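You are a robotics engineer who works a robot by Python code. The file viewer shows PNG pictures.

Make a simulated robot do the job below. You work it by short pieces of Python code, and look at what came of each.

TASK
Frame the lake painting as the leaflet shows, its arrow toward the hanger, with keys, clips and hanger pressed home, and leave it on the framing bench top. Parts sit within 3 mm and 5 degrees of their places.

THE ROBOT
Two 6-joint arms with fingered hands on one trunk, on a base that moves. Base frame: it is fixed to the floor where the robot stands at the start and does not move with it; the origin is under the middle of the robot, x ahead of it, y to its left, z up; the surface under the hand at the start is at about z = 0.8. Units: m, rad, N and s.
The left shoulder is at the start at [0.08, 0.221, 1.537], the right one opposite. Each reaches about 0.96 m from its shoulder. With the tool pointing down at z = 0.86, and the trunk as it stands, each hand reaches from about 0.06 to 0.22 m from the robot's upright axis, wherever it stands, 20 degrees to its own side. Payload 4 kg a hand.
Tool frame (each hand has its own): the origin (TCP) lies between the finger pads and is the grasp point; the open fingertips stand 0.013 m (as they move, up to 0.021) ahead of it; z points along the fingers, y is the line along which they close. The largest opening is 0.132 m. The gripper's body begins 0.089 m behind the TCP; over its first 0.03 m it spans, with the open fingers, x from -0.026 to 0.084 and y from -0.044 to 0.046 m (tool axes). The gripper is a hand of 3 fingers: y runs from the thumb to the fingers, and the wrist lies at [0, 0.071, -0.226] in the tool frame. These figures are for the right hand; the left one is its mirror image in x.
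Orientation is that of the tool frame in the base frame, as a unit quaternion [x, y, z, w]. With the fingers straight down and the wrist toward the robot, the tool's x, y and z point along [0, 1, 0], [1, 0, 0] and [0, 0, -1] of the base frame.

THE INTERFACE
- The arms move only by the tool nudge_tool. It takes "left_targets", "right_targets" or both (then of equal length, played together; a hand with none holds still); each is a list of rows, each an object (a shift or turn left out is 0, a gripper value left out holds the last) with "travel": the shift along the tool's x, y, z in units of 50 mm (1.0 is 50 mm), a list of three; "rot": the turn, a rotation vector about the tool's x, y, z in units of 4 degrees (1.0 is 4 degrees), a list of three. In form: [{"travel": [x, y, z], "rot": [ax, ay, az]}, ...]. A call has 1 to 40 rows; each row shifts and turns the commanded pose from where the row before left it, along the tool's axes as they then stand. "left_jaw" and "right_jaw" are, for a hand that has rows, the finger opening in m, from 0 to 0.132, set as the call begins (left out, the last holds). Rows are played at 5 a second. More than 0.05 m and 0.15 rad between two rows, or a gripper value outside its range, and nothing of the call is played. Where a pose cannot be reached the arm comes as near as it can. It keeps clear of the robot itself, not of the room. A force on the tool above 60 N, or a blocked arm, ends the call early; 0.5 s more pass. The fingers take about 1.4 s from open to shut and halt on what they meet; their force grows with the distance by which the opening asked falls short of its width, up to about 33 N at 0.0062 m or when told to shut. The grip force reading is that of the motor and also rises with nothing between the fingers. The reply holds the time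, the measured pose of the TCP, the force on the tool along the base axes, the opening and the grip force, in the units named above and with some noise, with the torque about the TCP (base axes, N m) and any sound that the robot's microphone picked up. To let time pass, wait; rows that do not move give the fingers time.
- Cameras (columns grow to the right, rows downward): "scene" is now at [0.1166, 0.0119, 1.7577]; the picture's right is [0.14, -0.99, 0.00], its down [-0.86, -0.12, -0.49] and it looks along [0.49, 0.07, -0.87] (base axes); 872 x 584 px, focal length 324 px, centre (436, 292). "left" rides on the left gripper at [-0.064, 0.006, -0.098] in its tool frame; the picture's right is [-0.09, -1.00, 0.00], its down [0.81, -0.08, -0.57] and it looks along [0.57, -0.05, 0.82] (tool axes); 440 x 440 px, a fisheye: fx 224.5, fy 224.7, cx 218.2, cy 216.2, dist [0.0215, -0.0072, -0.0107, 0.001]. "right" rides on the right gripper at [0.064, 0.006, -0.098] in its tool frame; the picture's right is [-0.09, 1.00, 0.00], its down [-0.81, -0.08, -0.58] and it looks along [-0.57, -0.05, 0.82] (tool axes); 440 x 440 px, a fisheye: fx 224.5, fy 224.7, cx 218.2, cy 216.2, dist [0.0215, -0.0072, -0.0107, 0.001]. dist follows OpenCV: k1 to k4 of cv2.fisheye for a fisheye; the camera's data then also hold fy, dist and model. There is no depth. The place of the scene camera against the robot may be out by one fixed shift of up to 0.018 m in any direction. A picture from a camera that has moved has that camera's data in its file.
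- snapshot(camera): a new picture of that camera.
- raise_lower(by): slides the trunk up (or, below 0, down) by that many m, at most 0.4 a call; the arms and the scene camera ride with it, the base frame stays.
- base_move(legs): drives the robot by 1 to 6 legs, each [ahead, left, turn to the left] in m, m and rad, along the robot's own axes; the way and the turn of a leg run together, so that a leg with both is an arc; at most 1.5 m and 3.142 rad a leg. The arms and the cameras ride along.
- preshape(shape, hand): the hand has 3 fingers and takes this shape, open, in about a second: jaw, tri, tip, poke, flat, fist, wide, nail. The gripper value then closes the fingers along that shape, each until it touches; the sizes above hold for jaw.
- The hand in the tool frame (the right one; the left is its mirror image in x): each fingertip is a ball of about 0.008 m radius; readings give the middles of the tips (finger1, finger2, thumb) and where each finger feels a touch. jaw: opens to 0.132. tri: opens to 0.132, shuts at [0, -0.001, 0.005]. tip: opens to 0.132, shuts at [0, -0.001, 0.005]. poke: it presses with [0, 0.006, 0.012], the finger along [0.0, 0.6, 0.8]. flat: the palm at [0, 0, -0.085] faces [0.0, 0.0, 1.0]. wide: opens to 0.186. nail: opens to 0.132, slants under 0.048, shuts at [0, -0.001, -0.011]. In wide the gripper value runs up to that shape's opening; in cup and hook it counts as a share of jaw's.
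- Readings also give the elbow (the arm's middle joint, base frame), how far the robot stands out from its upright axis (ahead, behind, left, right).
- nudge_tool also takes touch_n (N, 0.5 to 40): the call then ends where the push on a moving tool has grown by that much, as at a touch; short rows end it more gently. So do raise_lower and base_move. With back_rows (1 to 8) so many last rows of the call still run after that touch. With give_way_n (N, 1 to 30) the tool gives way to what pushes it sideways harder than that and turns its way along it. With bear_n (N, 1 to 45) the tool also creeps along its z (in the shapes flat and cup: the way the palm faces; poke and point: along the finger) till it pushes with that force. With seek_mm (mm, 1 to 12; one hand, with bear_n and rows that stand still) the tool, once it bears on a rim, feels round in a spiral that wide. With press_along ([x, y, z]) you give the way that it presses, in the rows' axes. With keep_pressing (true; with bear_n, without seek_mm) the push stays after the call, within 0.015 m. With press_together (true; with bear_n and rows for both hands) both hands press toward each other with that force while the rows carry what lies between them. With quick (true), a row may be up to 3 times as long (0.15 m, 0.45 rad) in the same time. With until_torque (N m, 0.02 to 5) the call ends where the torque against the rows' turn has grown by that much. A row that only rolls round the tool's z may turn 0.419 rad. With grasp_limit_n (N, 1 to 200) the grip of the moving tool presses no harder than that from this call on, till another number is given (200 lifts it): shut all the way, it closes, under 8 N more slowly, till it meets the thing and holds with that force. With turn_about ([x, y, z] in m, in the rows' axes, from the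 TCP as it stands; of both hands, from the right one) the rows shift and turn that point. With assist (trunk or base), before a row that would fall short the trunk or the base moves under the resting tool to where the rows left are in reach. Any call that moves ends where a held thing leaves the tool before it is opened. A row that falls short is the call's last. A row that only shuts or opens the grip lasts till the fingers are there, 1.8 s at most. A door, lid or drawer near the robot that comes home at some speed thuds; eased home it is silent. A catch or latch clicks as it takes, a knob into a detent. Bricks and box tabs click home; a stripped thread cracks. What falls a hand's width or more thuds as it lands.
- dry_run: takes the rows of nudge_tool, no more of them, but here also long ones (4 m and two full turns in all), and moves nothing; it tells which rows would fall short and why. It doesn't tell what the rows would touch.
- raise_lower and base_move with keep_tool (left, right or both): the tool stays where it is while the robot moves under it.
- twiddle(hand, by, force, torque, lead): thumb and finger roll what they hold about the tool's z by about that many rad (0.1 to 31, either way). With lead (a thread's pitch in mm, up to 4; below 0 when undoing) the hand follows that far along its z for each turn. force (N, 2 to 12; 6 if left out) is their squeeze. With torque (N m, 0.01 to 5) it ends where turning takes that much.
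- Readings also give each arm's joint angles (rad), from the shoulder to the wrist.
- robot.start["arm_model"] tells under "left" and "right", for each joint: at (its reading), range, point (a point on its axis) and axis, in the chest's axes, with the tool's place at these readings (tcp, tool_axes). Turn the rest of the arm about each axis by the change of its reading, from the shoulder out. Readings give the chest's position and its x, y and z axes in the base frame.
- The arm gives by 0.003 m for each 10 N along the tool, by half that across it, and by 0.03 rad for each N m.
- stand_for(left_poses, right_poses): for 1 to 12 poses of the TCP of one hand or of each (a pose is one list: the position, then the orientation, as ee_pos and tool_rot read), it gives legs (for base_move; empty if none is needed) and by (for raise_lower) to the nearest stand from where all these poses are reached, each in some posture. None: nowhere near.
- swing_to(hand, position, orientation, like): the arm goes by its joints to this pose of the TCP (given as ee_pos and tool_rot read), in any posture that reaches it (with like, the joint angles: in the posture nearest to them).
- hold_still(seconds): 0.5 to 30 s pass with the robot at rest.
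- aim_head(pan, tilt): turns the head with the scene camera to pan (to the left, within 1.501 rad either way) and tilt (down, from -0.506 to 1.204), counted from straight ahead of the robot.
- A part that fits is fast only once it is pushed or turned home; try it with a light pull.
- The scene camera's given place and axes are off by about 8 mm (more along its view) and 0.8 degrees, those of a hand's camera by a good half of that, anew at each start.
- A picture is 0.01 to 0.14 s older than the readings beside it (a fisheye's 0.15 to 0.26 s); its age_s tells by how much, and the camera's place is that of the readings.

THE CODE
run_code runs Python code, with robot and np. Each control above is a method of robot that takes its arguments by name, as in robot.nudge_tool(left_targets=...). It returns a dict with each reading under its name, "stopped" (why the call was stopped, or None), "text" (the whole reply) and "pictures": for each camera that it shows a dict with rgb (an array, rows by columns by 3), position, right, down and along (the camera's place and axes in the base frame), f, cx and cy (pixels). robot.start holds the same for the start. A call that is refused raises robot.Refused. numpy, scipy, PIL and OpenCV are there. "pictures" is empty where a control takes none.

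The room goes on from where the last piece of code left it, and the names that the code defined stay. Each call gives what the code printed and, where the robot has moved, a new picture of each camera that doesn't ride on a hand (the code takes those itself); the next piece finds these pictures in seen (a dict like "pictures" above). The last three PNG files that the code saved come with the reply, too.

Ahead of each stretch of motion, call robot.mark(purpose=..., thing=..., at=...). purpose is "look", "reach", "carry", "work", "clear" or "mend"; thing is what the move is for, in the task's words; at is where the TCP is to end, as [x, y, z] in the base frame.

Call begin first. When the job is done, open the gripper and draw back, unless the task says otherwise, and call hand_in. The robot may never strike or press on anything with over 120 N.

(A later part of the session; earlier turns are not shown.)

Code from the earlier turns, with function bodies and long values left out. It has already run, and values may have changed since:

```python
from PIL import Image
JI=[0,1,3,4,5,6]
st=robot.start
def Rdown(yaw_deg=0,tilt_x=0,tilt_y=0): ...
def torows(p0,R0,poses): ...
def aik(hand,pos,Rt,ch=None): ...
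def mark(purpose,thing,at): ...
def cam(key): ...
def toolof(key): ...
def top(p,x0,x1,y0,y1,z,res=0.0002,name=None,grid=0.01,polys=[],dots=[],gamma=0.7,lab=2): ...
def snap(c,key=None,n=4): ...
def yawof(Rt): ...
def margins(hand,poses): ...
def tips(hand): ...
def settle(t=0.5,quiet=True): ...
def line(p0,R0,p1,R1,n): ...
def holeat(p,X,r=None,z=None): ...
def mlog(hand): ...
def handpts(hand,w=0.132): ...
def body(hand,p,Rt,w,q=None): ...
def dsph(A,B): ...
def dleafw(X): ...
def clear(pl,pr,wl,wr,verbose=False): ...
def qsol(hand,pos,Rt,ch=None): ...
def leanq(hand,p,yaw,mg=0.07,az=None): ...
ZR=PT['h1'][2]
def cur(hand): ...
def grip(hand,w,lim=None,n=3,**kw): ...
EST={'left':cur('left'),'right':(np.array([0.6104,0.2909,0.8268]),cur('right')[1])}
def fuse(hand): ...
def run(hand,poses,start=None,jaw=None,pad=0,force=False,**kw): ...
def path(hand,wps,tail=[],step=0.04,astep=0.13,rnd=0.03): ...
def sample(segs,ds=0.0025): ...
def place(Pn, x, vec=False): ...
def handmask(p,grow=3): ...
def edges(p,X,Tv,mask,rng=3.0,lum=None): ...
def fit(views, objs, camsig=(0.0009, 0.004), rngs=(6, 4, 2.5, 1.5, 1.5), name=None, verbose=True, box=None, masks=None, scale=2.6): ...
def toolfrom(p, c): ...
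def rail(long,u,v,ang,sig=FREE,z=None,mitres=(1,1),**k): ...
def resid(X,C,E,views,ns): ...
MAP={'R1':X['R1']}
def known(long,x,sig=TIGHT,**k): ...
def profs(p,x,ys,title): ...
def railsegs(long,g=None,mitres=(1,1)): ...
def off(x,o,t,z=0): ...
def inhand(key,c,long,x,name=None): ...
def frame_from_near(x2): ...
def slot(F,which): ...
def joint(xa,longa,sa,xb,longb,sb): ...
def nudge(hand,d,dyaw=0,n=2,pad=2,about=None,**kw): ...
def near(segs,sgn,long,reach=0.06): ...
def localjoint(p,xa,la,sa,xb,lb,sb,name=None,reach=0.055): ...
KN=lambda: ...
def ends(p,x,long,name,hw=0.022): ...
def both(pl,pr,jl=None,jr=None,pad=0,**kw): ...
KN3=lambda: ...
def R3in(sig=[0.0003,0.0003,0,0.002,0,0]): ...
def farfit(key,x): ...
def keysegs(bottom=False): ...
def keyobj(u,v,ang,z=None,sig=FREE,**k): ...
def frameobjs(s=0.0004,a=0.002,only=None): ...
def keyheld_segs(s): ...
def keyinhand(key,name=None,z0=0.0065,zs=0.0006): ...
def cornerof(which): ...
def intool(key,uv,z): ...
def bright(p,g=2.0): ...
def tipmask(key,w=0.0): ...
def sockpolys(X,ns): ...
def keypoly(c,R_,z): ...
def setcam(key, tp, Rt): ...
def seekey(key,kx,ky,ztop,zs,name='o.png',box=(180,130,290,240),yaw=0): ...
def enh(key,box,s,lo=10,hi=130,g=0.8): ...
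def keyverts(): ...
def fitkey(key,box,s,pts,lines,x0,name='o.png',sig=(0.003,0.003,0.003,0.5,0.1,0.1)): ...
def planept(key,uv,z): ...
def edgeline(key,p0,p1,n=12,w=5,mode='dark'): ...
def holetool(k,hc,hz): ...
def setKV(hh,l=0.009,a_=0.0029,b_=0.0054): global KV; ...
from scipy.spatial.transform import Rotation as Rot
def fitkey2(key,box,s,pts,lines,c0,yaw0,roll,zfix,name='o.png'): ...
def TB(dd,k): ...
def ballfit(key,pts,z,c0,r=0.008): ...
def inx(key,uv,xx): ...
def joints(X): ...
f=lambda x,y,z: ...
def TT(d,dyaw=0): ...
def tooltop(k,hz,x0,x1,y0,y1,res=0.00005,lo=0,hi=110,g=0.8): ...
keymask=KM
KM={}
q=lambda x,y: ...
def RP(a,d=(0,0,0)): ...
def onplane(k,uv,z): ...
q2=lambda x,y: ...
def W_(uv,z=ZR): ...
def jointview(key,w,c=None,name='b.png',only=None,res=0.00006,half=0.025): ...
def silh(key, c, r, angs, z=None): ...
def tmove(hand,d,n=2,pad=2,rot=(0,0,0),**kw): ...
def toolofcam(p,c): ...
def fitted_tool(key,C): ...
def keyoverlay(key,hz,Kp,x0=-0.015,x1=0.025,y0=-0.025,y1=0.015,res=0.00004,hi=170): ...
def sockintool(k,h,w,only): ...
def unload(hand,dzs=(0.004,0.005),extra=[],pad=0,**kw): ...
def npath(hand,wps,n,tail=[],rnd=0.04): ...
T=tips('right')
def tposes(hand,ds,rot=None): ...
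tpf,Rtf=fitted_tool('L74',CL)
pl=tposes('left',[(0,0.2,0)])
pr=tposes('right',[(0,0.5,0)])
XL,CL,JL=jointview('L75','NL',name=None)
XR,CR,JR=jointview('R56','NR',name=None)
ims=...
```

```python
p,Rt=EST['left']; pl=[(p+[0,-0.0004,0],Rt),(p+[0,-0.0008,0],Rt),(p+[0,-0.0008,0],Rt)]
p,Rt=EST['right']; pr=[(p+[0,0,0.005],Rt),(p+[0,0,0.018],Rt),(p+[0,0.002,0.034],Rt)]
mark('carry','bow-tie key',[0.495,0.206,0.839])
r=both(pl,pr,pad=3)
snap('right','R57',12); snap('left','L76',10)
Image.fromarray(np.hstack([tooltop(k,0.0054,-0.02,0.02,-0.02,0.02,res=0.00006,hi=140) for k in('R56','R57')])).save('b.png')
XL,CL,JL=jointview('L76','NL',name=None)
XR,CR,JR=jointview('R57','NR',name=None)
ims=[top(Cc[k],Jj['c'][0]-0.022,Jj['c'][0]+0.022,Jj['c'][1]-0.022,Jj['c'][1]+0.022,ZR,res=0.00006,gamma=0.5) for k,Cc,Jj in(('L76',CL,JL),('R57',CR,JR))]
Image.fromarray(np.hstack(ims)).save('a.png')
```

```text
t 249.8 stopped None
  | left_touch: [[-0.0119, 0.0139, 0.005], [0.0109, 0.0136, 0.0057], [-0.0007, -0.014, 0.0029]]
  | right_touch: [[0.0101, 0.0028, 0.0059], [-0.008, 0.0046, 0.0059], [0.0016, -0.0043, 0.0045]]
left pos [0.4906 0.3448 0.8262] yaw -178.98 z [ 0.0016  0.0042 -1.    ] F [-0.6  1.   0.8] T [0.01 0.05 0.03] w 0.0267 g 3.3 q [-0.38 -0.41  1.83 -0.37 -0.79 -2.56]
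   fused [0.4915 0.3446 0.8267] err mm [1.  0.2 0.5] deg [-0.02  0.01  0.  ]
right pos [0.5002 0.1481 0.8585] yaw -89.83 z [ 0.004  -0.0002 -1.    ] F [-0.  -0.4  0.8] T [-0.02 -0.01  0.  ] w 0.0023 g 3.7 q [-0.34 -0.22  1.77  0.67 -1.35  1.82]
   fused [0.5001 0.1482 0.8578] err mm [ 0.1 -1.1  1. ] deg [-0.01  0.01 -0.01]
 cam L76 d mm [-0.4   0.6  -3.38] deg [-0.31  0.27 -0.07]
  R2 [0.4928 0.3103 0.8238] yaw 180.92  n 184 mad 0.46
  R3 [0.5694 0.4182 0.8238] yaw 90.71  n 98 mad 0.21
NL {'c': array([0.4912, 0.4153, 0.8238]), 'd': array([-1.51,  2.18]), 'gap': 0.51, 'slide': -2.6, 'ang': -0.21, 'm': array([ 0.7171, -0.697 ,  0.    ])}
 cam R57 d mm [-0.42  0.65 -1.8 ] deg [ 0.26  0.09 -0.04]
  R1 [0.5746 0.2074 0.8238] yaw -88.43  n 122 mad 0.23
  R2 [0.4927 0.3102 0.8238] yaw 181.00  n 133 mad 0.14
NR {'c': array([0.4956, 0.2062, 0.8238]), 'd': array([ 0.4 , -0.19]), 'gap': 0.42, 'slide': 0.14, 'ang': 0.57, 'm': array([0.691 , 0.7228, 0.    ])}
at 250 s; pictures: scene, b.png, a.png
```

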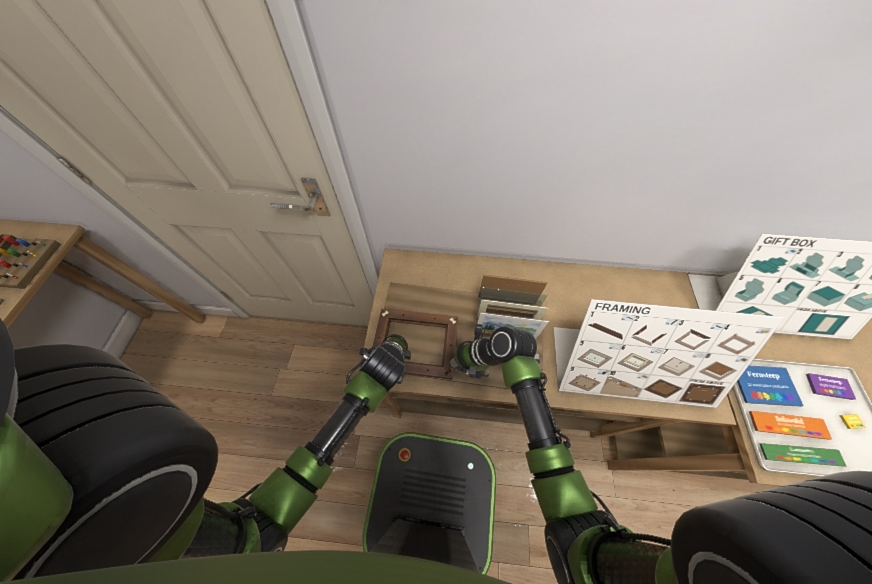

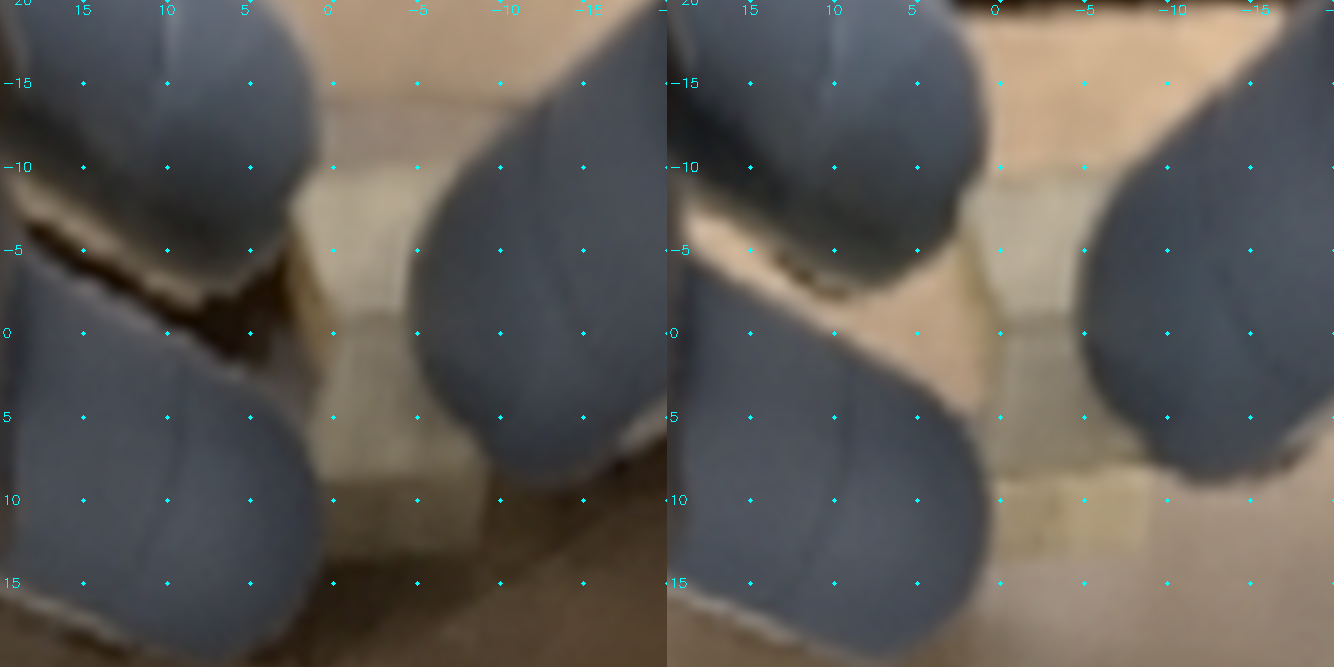

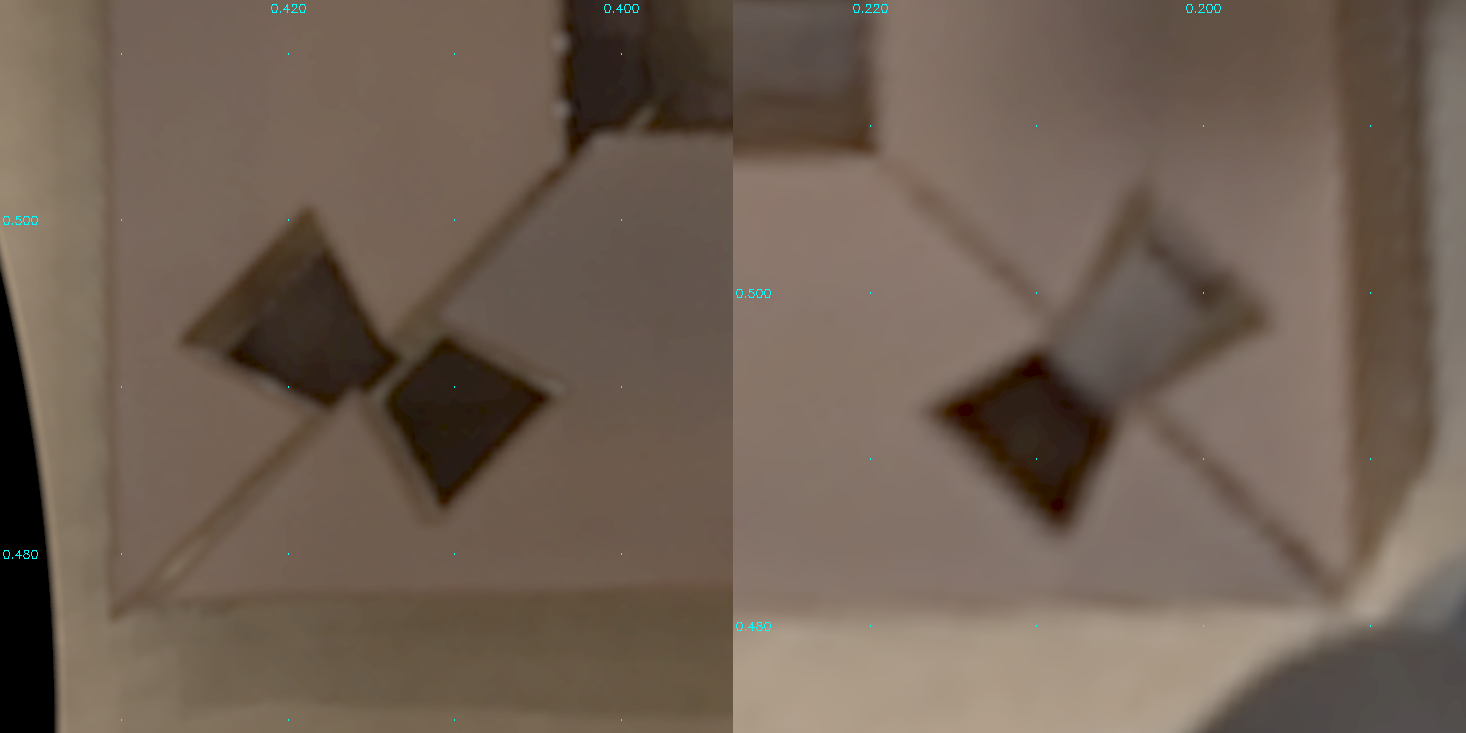

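```python
MAP['R1']=XR['R1'].copy(); MAP['R2']=XR['R2'].copy(); MAP['R3']=XL['R3'].copy()
snap('right','R57',24)
box=np.array([196,178,236,230]); s=20
Image.fromarray(enh('R57',box,s,30,130,1.0)).save('a.png')
Image.fromarray(tooltop('R57',0.0054,-0.014,0.017,-0.013,0.007,res=0.00003,lo=35,hi=120,g=1)).save('b.png')
for yaw in (-134,-137,-139,-141):
    print(yaw,[(ty,round(float(max(m for m,q in aik('right',np.array([0.4956,0.2062,0.84]),Rdown(yaw,0,ty)))),2)) for ty in (-3,-2,-1,0,1,2,3)])
print([ (j['range']) for j in robot.start['arm_model']['right']['joints']] if 'joints' in robot.start['arm_model']['right'] else robot.start['arm_model']['right'].keys())
```

```text
-134 [(-3, 0.14), (-2, 0.12), (-1, 0.1), (0, 0.08), (1, 0.06), (2, 0.04), (3, 0.02)]
-137 [(-3, 0.05), (-2, 0.03), (-1, 0.01), (0, -0.01), (1, -0.03), (2, -0.05), (3, -0.07)]
-139 [(-3, -0.01), (-2, -0.03), (-1, -0.05), (0, -0.07), (1, -0.09), (2, -0.11), (3, -0.13)]
-141 [(-3, -0.07), (-2, -0.09), (-1, -0.11), (0, -0.13), (1, -0.13), (2, -0.11), (3, -0.09)]
dict_keys(['at', 'range', 'point', 'axis', 'slides', 'tcp', 'tool_axes'])
at 250 s; pictures: a.png, b.png
```

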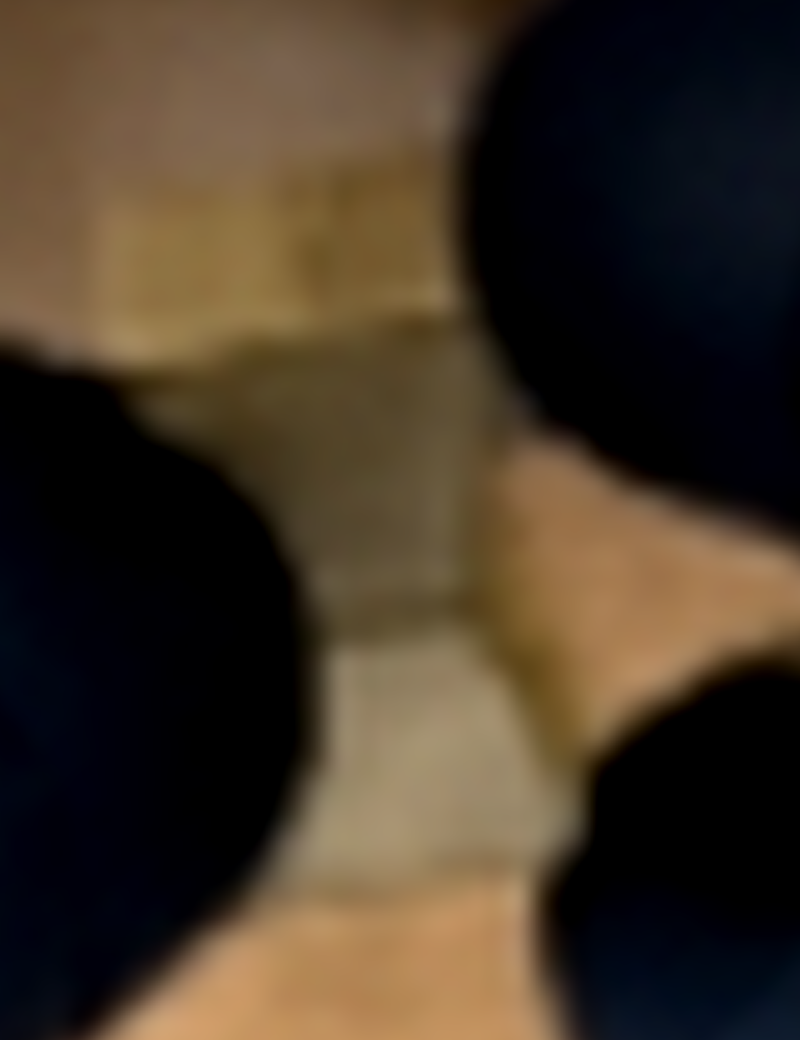

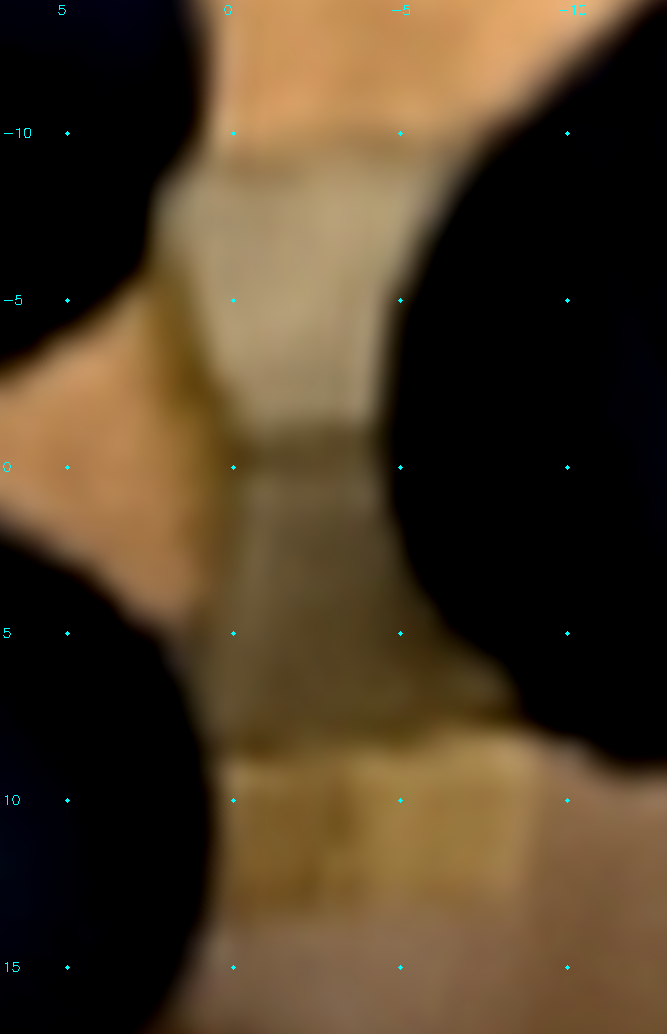

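```python
Jc=JR['c'].copy(); yawS=np.degrees(np.arctan2(-JR['m'][1],-JR['m'][0])); print(Jc,yawS)
Rf=Rdown(-136,0,-2)
kin=np.array([-0.00065,-0.00385,0.0169])
pf=np.r_[Jc[:2],ZR+0.006]-Rf@kin
poses=path('right',[(pf+[0,0,0.012],Rf)],tail=[(pf,Rf,2)])
o=clear([EST['left']]*len(poses),poses,0.028,0.005,verbose=True); print(len(poses),margins('right',poses))
if o[0]>0.02:
    mark('carry','bow-tie key',pf-[0,0,0.007])
    r=run('right',poses,pad=4)
    print([l for l in r['text'].split('\n') if 'allow' in l])
    snap('right','R58',16)
    Image.fromarray(cam('R58')['rgb']).resize((880,880),Image.LANCZOS).save('a.png')
    hz=0.0169+0.006
    Image.fromarray(np.hstack([tooltop('R58',0.0054,-0.016,0.018,-0.017,0.01,res=0.00004,hi=170),tooltop('R58',hz,-0.016,0.018,-0.017,0.01,res=0.00004,hi=70)])).save('b.png')
    sockintool('R58',hz,'NR',['R1','R2'])
```

```text
[0.4956 0.2062 0.8238] -133.71083776454785
[0.491 0.345 0.827] [0.499 0.156 0.858] [0.088 0.196 0.036 0.157 0.813 0.845]
[0.491 0.345 0.827] [0.498 0.164 0.858] [0.083 0.196 0.038 0.168 0.813 0.845]
[0.491 0.345 0.827] [0.497 0.172 0.858] [0.077 0.196 0.041 0.18  0.813 0.845]
[0.491 0.345 0.827] [0.496 0.179 0.858] [0.073 0.196 0.045 0.192 0.813 0.845]
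[0.491 0.345 0.827] [0.495 0.187 0.858] [0.07  0.196 0.05  0.204 0.813 0.845]
[0.491 0.345 0.827] [0.495 0.195 0.859] [0.062 0.196 0.055 0.217 0.813 0.845]
[0.491 0.345 0.827] [0.494 0.203 0.859] [0.049 0.196 0.062 0.227 0.813 0.845]
[0.491 0.345 0.827] [0.494 0.203 0.853] [0.048 0.196 0.06  0.226 0.813 0.839]
[0.491 0.345 0.827] [0.494 0.203 0.847] [0.048 0.196 0.06  0.226 0.813 0.833]
clear: arms 0.048 sheetsL 0.196 sheetsR 0.036 leaflet 0.157 lowL 0.813 lowR 0.833
9 (0.056, 0.21)
t 252.5 stopped None rows 13 margin 0.056
  | right_touch: [[0.0101, 0.0035, 0.0059], [-0.0081, 0.0037, 0.0061], [0.0012, -0.005, 0.0057]]
right pos [0.4925 0.2021 0.8479] yaw -135.65 z [-0.0199  0.0276 -0.9994] F [ 0.8 -0.7  0.6] T [-0.01 -0.01  0.03] w 0.0023 g 3.4 q [-0.63 -0.25  1.77  0.16 -0.83  2.94]
   fused [0.4926 0.2025 0.847 ] err mm [-1.  -0.1  0.3] deg [ 0.17 -0.21  0.27]
["right joints allow a turn about the tool's z of: [0.0, -2.094]"]
R58 free z [ 1.36 -2.8  20.7 ] at h [ 0.2  -2.97 22.9 ] yaw 2.17
at 253 s; pictures: scene, a.png, b.png
```

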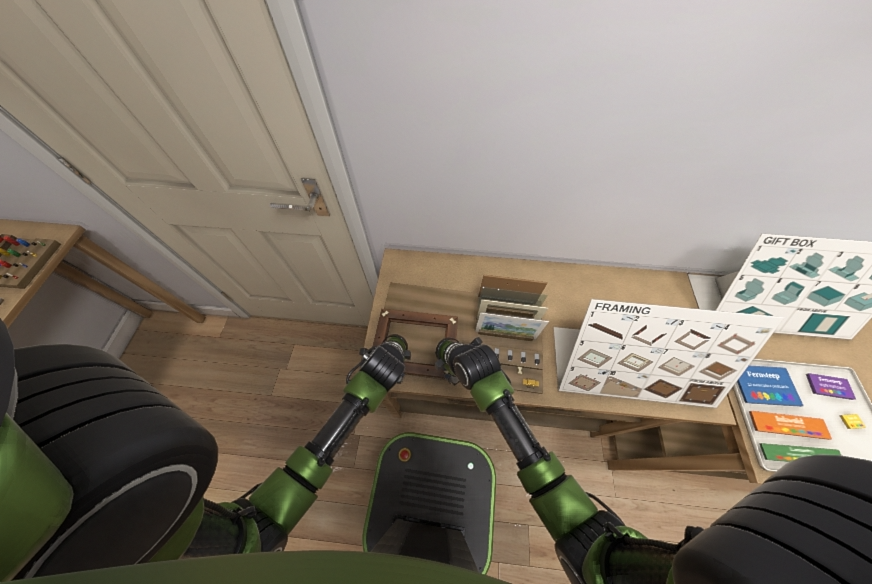

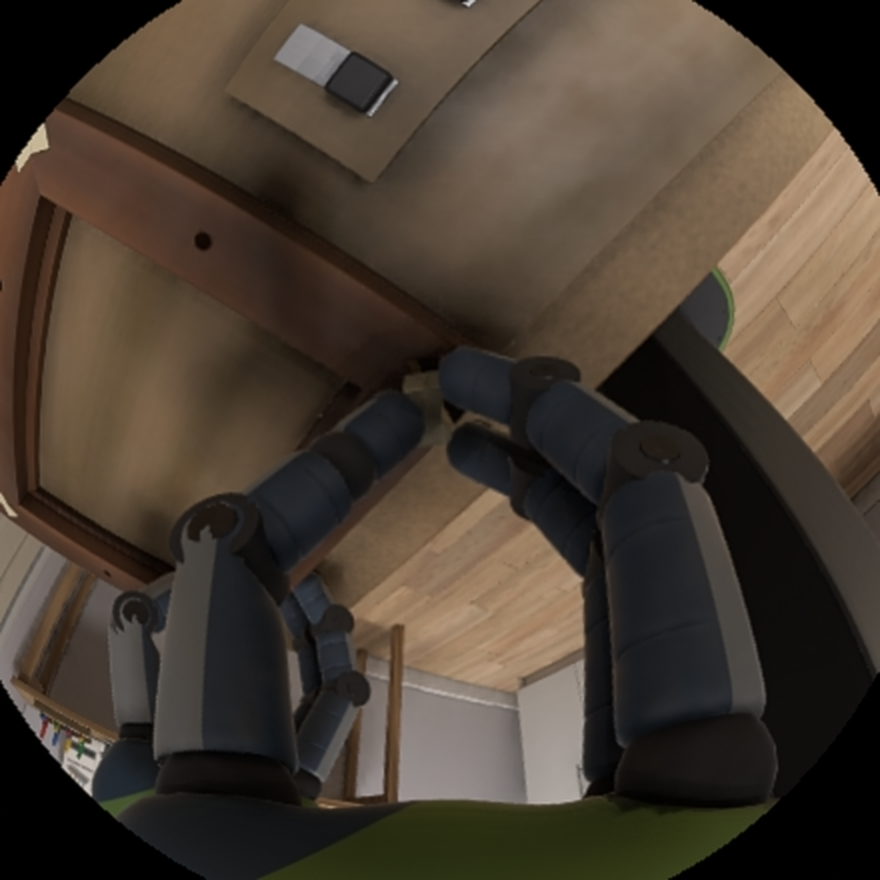

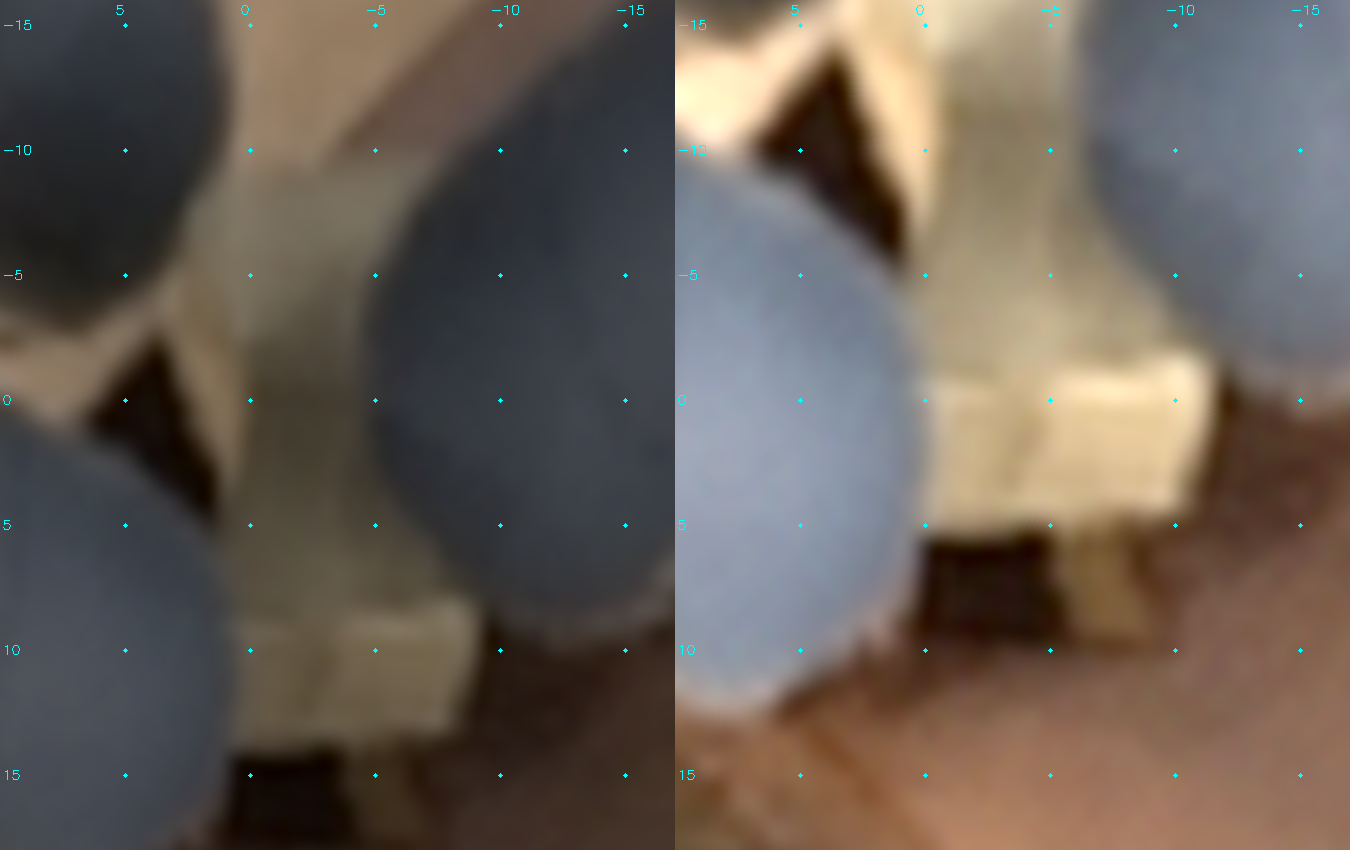

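```python
print(KM['right']['rg'][JI])
for a in (1,1.5,2,2.5,3.1):
    for ty in (0,-1.5):
        rows=torows(*EST['right'],tposes('right',[(0.8,0.3,4)],rot=(0,ty,a)))
        d=robot.dry_run(right_targets=rows); print(a,ty,margins('right',tposes('right',[(0.8,0.3,4)],rot=(0,ty,a))),d['text'][:200].replace('\n',' | '))
```

```text
[[-1.8675  1.8675]
 [-1.1519  2.1642]
 [ 0.0349  2.5656]
 [-2.8623  2.8623]
 [-2.0071  2.0071]
 [-3.002   3.002 ]]
1 0 (0.049, 0.02) every row is in reach | right fingertips at the last pose, as now bent (base frame): [[0.471, 0.244, 0.836], [0.452, 0.258, 0.837], [0.475, 0.267, 0.839]]
1 -1.5 (0.078, 0.04) every row is in reach | right fingertips at the last pose, as now bent (base frame): [[0.47, 0.244, 0.836], [0.452, 0.259, 0.838], [0.475, 0.267, 0.839]]
1.5 0 (0.034, 0.03) every row is in reach | right fingertips at the last pose, as now bent (base frame): [[0.47, 0.244, 0.836], [0.452, 0.259, 0.837], [0.475, 0.267, 0.839]]
1.5 -1.5 (0.063, 0.03) every row is in reach | right fingertips at the last pose, as now bent (base frame): [[0.47, 0.244, 0.836], [0.452, 0.259, 0.838], [0.475, 0.267, 0.839]]
2 0 (0.019, 0.04) every row is in reach | right fingertips at the last pose, as now bent (base frame): [[0.47, 0.244, 0.836], [0.452, 0.259, 0.837], [0.475, 0.267, 0.839]]
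2 -1.5 (0.049, 0.03) every row is in reach | right fingertips at the last pose, as now bent (base frame): [[0.47, 0.244, 0.836], [0.452, 0.259, 0.838], [0.475, 0.267, 0.839]]
2.5 0 (0.004, 0.06) every row is in reach | right fingertips at the last pose, as now bent (base frame): [[0.47, 0.244, 0.836], [0.452, 0.259, 0.837], [0.475, 0.267, 0.839]]
2.5 -1.5 (0.034, 0.03) every row is in reach | right fingertips at the last pose, as now bent (base frame): [[0.47, 0.244, 0.836], [0.452, 0.259, 0.838], [0.475, 0.267, 0.839]]
3.1 0 (-0.014, 0.07) every row is in reach | right fingertips at the last pose, as now bent (base frame): [[0.47, 0.244, 0.836], [0.452, 0.259, 0.837], [0.475, 0.267, 0.839]]
3.1 -1.5 (0.016, 0.04) every row is in reach | right fingertips at the last pose, as now bent (base frame): [[0.47, 0.244, 0.836], [0.452, 0.259, 0.838], [0.475, 0.267, 0.839]]
at 253 s; pictures: scene
```

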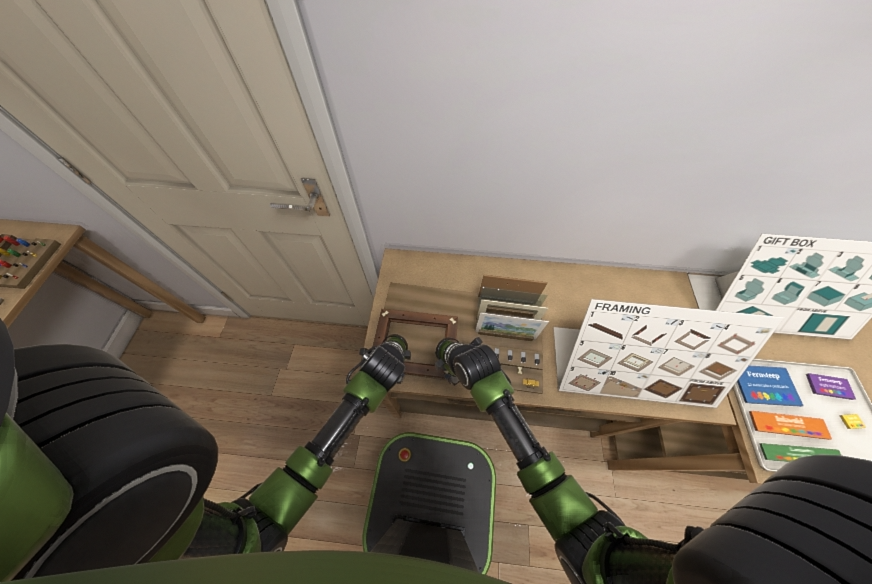

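```python
r=run('right',tposes('right',[(0.73,0.3,2.5),(0.73,0.3,4.5)],rot=(0,0,2.0)),pad=4)
snap('right','R59',20)
hz=0.0169+0.0015
Image.fromarray(np.hstack([tooltop('R59',0.0054,-0.016,0.018,-0.017,0.01,res=0.00004,hi=120),tooltop('R59',hz,-0.016,0.018,-0.017,0.01,res=0.00004,hi=60)])).save('b.png')
sockintool('R59',hz,'NR',['R1','R2'])
```

```text
t 253.8 stopped None rows 6 margin 0.018
  | right_touch: [[0.0095, 0.003, 0.0062], [-0.0079, 0.0034, 0.0063], [0.0008, -0.0046, 0.0052]]
right pos [0.4947 0.2028 0.8423] yaw -137.82 z [-0.0229  0.0298 -0.9993] F [ 0.1 -0.2  0.6] T [ 0.02  0.02 -0.03] w 0.0023 g 4.3 q [-0.64 -0.25  1.75  0.13 -0.81  3.  ]
   fused [0.4941 0.2016 0.8416] err mm [ 0.6 -0.4 -0.7] deg [ 0.09  0.13 -0.14]
R59 free z [ 0.36 -2.68 15.88] at h [-1.05 -2.87 18.4 ] yaw 4.27
at 254 s; pictures: scene, b.png
```

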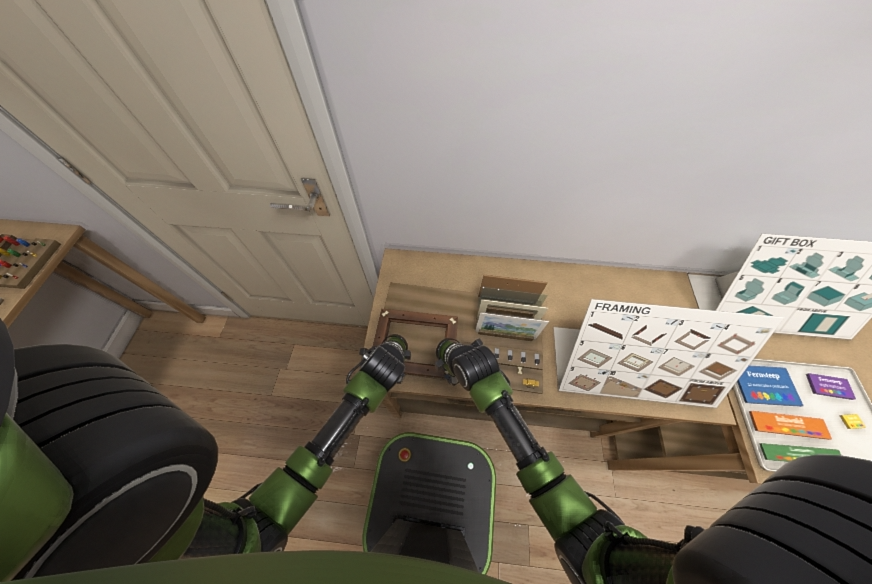

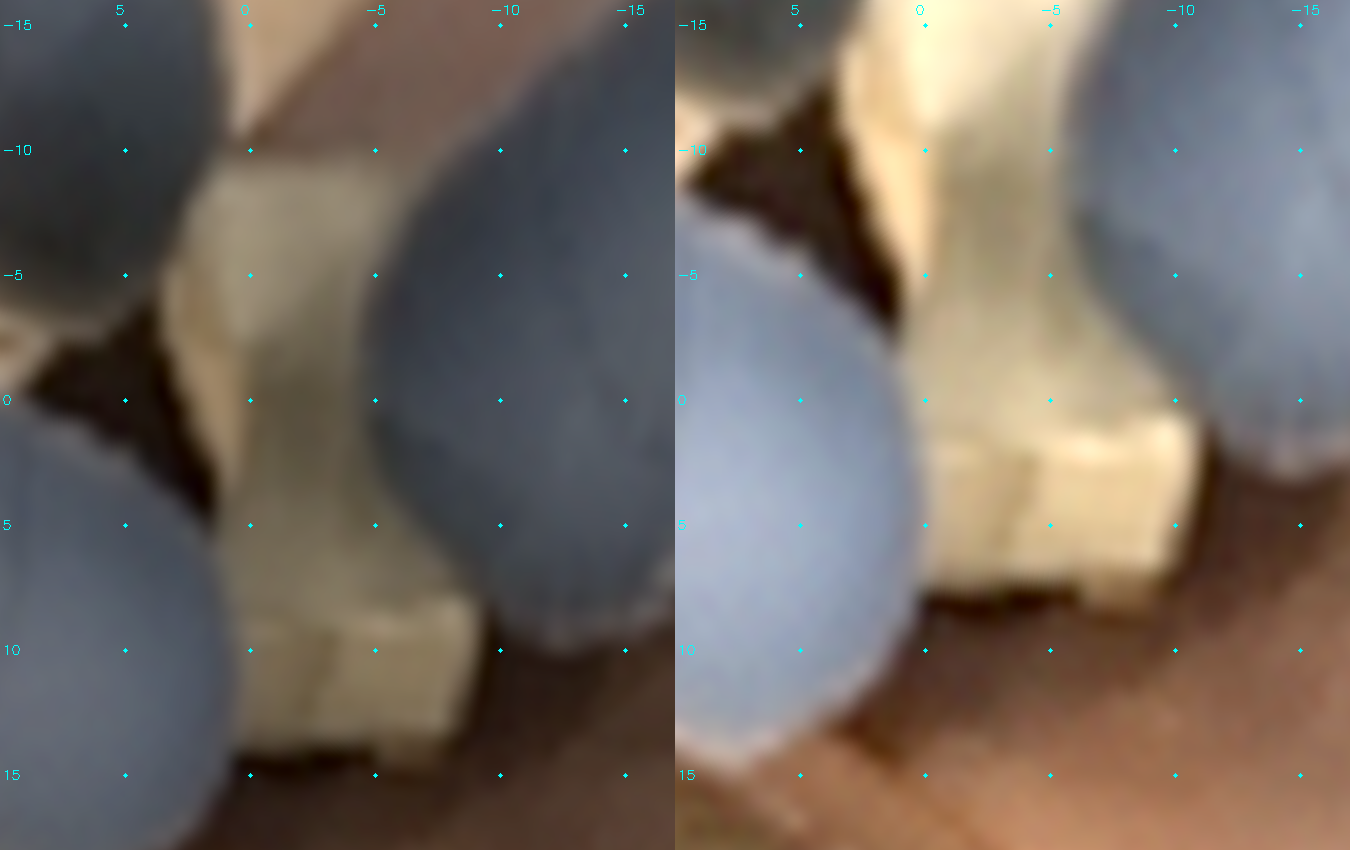

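```python
r=run('right',tposes('right',[(-0.1,0.3,2.2)]),pad=4,touch_n=1.5)
snap('right','R60',8); s2=sockintool('R60',0.0158,'NR',['R1','R2']); print(st['right_mean force'])
if not r['stopped'] and np.hypot(s2[0]+0.0006,s2[1]+0.0033)<0.0007:
    r=grip('right',0.013,n=3)
snap('right','R61',12)
Image.fromarray(np.hstack([tooltop(k,0.0156,-0.022,0.016,-0.018,0.012,res=0.00005,hi=100) for k in('R60','R61')])).save('a.png')
```

```text
t 255.0 stopped None rows 5 margin 0.018
  | right_touch: [[0.0096, 0.0029, 0.0063], [-0.0082, 0.0041, 0.0064], [0.0009, -0.0049, 0.0052]]
right pos [0.4935 0.2022 0.8407] yaw -137.82 z [-0.0229  0.0298 -0.9993] F [-0.4 -0.6 -0.7] T [-0.02  0.01 -0.02] w 0.0023 g 3.6 q [-0.64 -0.25  1.74  0.13 -0.8   3.  ]
   fused [0.4936 0.2022 0.8401] err mm [0.4 0.3 0. ] deg [-0.03  0.01  0.02]
R60 free z [ 0.54 -2.89 14.22] at h [-0.35 -3.02 15.8 ] yaw 4.25
[-0.08, 0.42, 0.03]
t 256.6 stopped None
  | left_touch: [[-0.0115, 0.0143, 0.0052], [0.0108, 0.0142, 0.0049], [-0.0005, -0.0134, 0.0023]]
right pos [0.4935 0.2022 0.8407] yaw -137.82 z [-0.0229  0.0298 -0.9993] F [ 0.  -0.8 -0.5] T [ 0.01 -0.01 -0.01] w 0.0123 g 0.1 q [-0.64 -0.25  1.74  0.13 -0.8   3.  ]
   tips [[0.0116, 0.0147, 0.0049], [-0.012, 0.0147, 0.0047], [-0.0002, -0.0155, 0.0049]]
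at 257 s; pictures: scene, a.png
```

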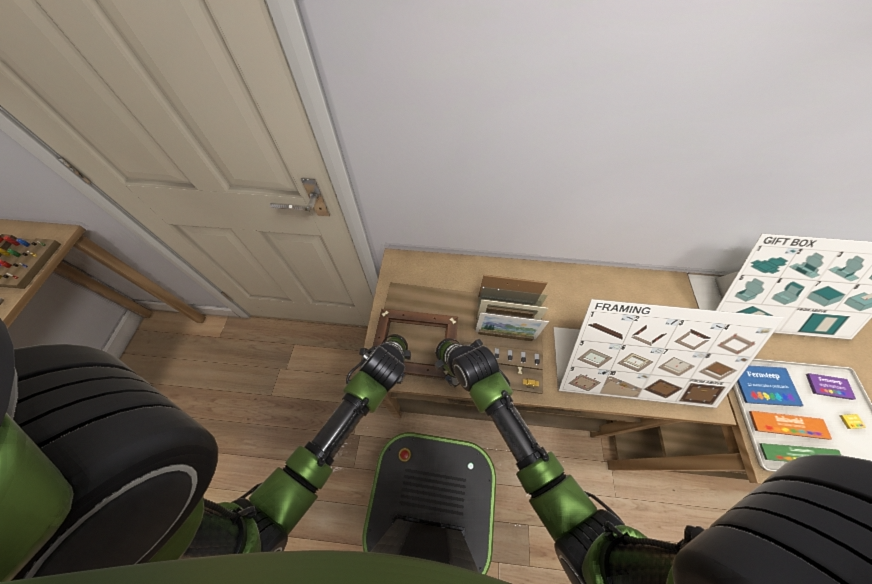

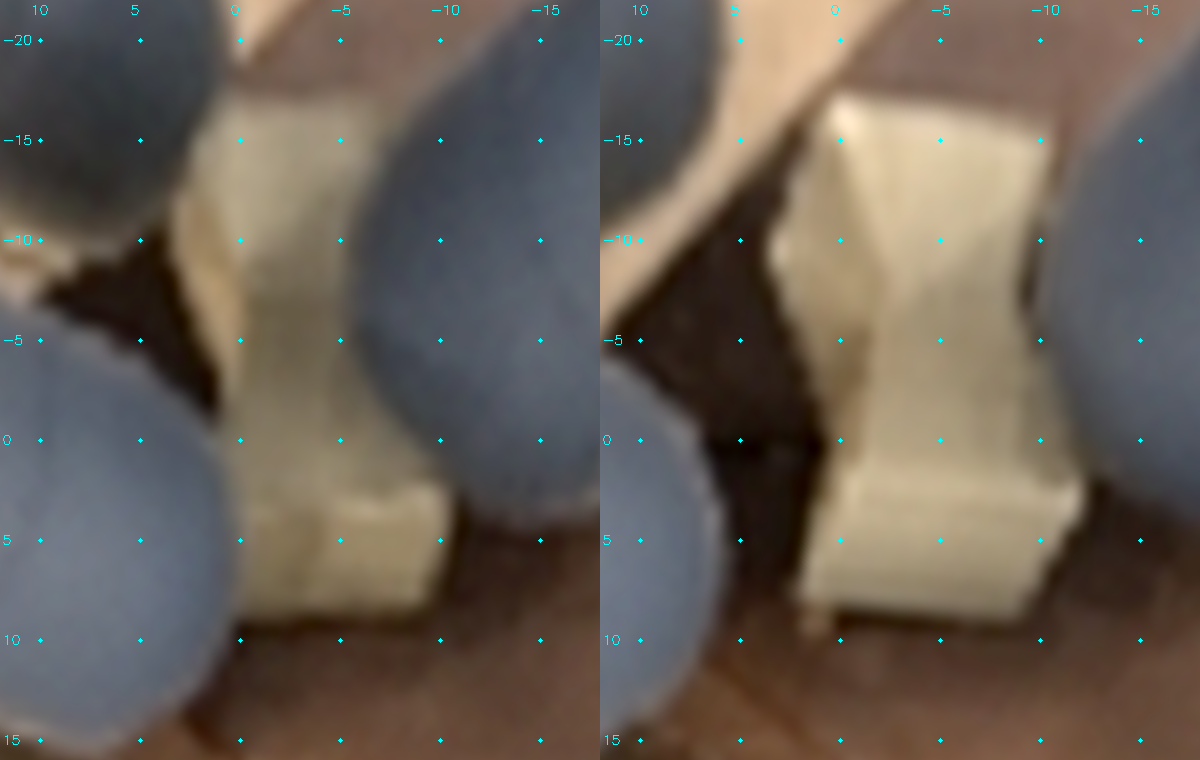

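```python
mark('work','bow-tie key',EST['right'][0])
r=run('right',tposes('right',[(0,1.5,-0.2),(0,2.8,-0.2),(0,2.8,-0.2),(0,1.6,-0.2)],rot=(0,0,-0.7)),pad=3)
snap('right','R62',12)
Image.fromarray(np.hstack([tooltop(k,0.0156,-0.022,0.016,-0.018,0.012,res=0.00005,hi=100) for k in('R61','R62')])).save('a.png')
sockintool('R62',0.016,'NR',['R1','R2'])
```

```text
t 258.1 stopped None rows 7 margin 0.04
right pos [0.4918 0.2021 0.8401] yaw -137.35 z [-0.024   0.0279 -0.9993] F [-0.7 -0.2 -0.2] T [0. 0. 0.] w 0.0124 g 0.1 q [-0.63 -0.25  1.75  0.14 -0.81  2.98]
   fused [0.492  0.2008 0.8394] err mm [ 0.  -0.1 -0.8] deg [-0.05  0.   -0.29]
R62 free z [ 0.51 -5.2  13.94] at h [-0.66 -5.41 16.  ] yaw 3.84
at 258 s; pictures: scene, a.png
```

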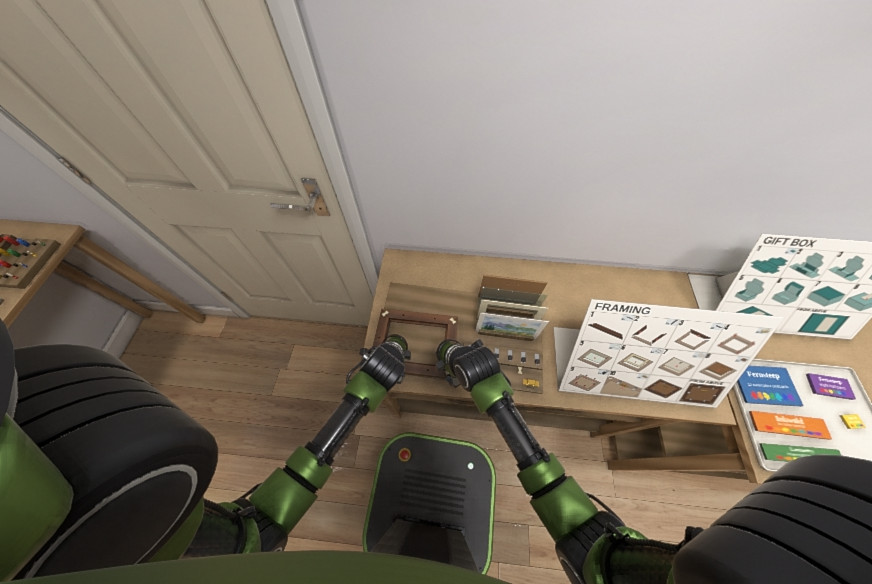

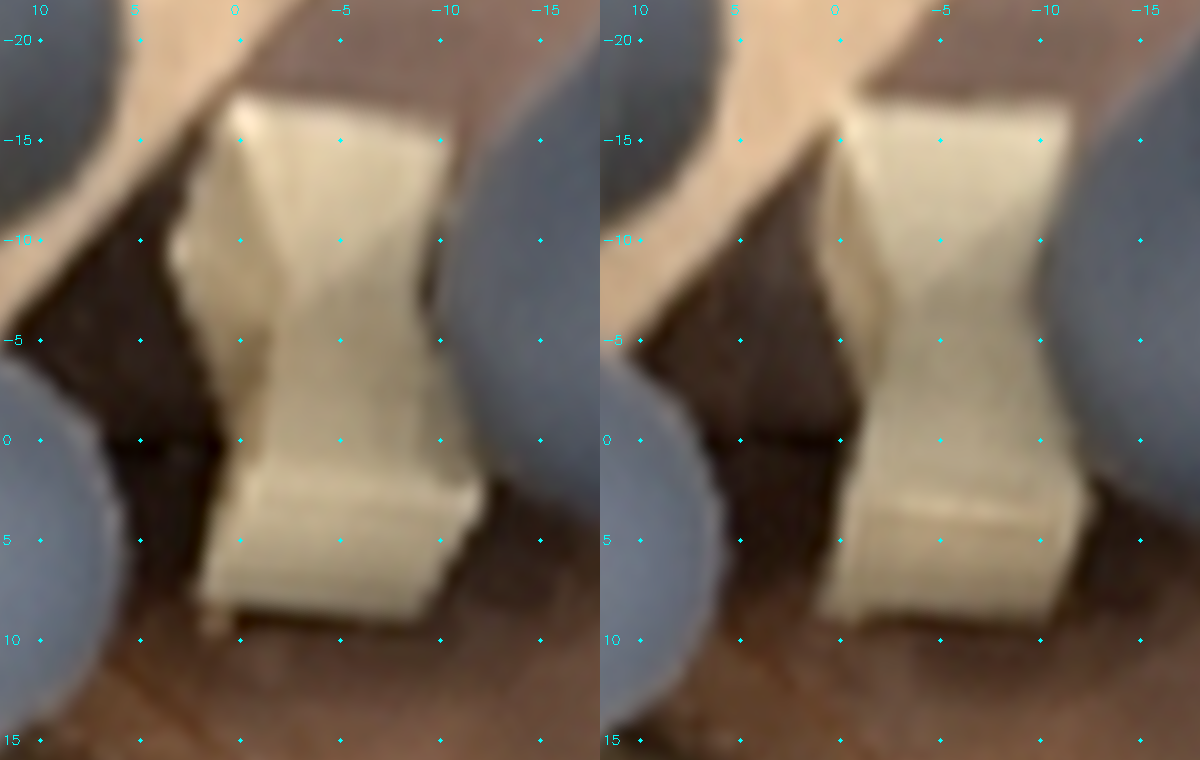

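```python
snap('right','R62',24); snap('left','L77',16)
for k in ('R59','R60','R61','R62'):
    tp,Rt=toolof(k)
    X_,C_,E_=fit([k],frameobjs(0.001,0.002,only=['R1','R2','R4']),camsig=(0.0015,0.002),masks={k:keymask(k,tp+Rt@[0,-0.002,0.012],17)},verbose=False)
    a_,la,sa,b_,lb,sb=cornerof('NR'); print(k,joint(X_[a_],la,sa,X_[b_],lb,sb),[len(e[2]) for e in E_])
A=[tooltop(k,0.016,-0.04,0.055,-0.06,0.03,res=0.0001,hi=110) for k in('R61','R62')]
Image.fromarray(np.hstack(A)).save('a.png')
Image.fromarray(np.hstack([enh('L76',(185,290,235,340),14,5,130),enh('L77',(185,290,235,340),14,5,130)])).save('b.png')
Image.fromarray(np.hstack([tooltop(k,0.0156,-0.02,0.014,-0.016,0.008,res=0.000035,lo=3,hi=60,g=0.7) for k in('R61','R62')])).save('c.png')
```

```text
R59 {'c': array([0.4959, 0.2061, 0.8238]), 'd': array([-0.89, -0.41]), 'gap': -0.37, 'slide': -0.91, 'ang': 0.59, 'm': array([0.6907, 0.7232, 0.    ])} [102, 44, 78]
R60 {'c': array([0.4962, 0.206 , 0.8238]), 'd': array([-0.35, -0.72]), 'gap': 0.24, 'slide': -0.76, 'ang': 0.61, 'm': array([0.6909, 0.723 , 0.    ])} [102, 44, 76]
R61 {'c': array([0.4962, 0.2059, 0.8238]), 'd': array([-0.18,  0.  ]), 'gap': -0.14, 'slide': -0.12, 'ang': 0.62, 'm': array([0.6909, 0.7229, 0.    ])} [104, 52, 76]
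R62 {'c': array([0.4961, 0.2057, 0.8238]), 'd': array([-0.07, -1.18]), 'gap': 0.76, 'slide': -0.89, 'ang': 0.64, 'm': array([0.6912, 0.7227, 0.    ])} [99, 49, 73]
at 258 s; pictures: a.png, b.png, c.png
```

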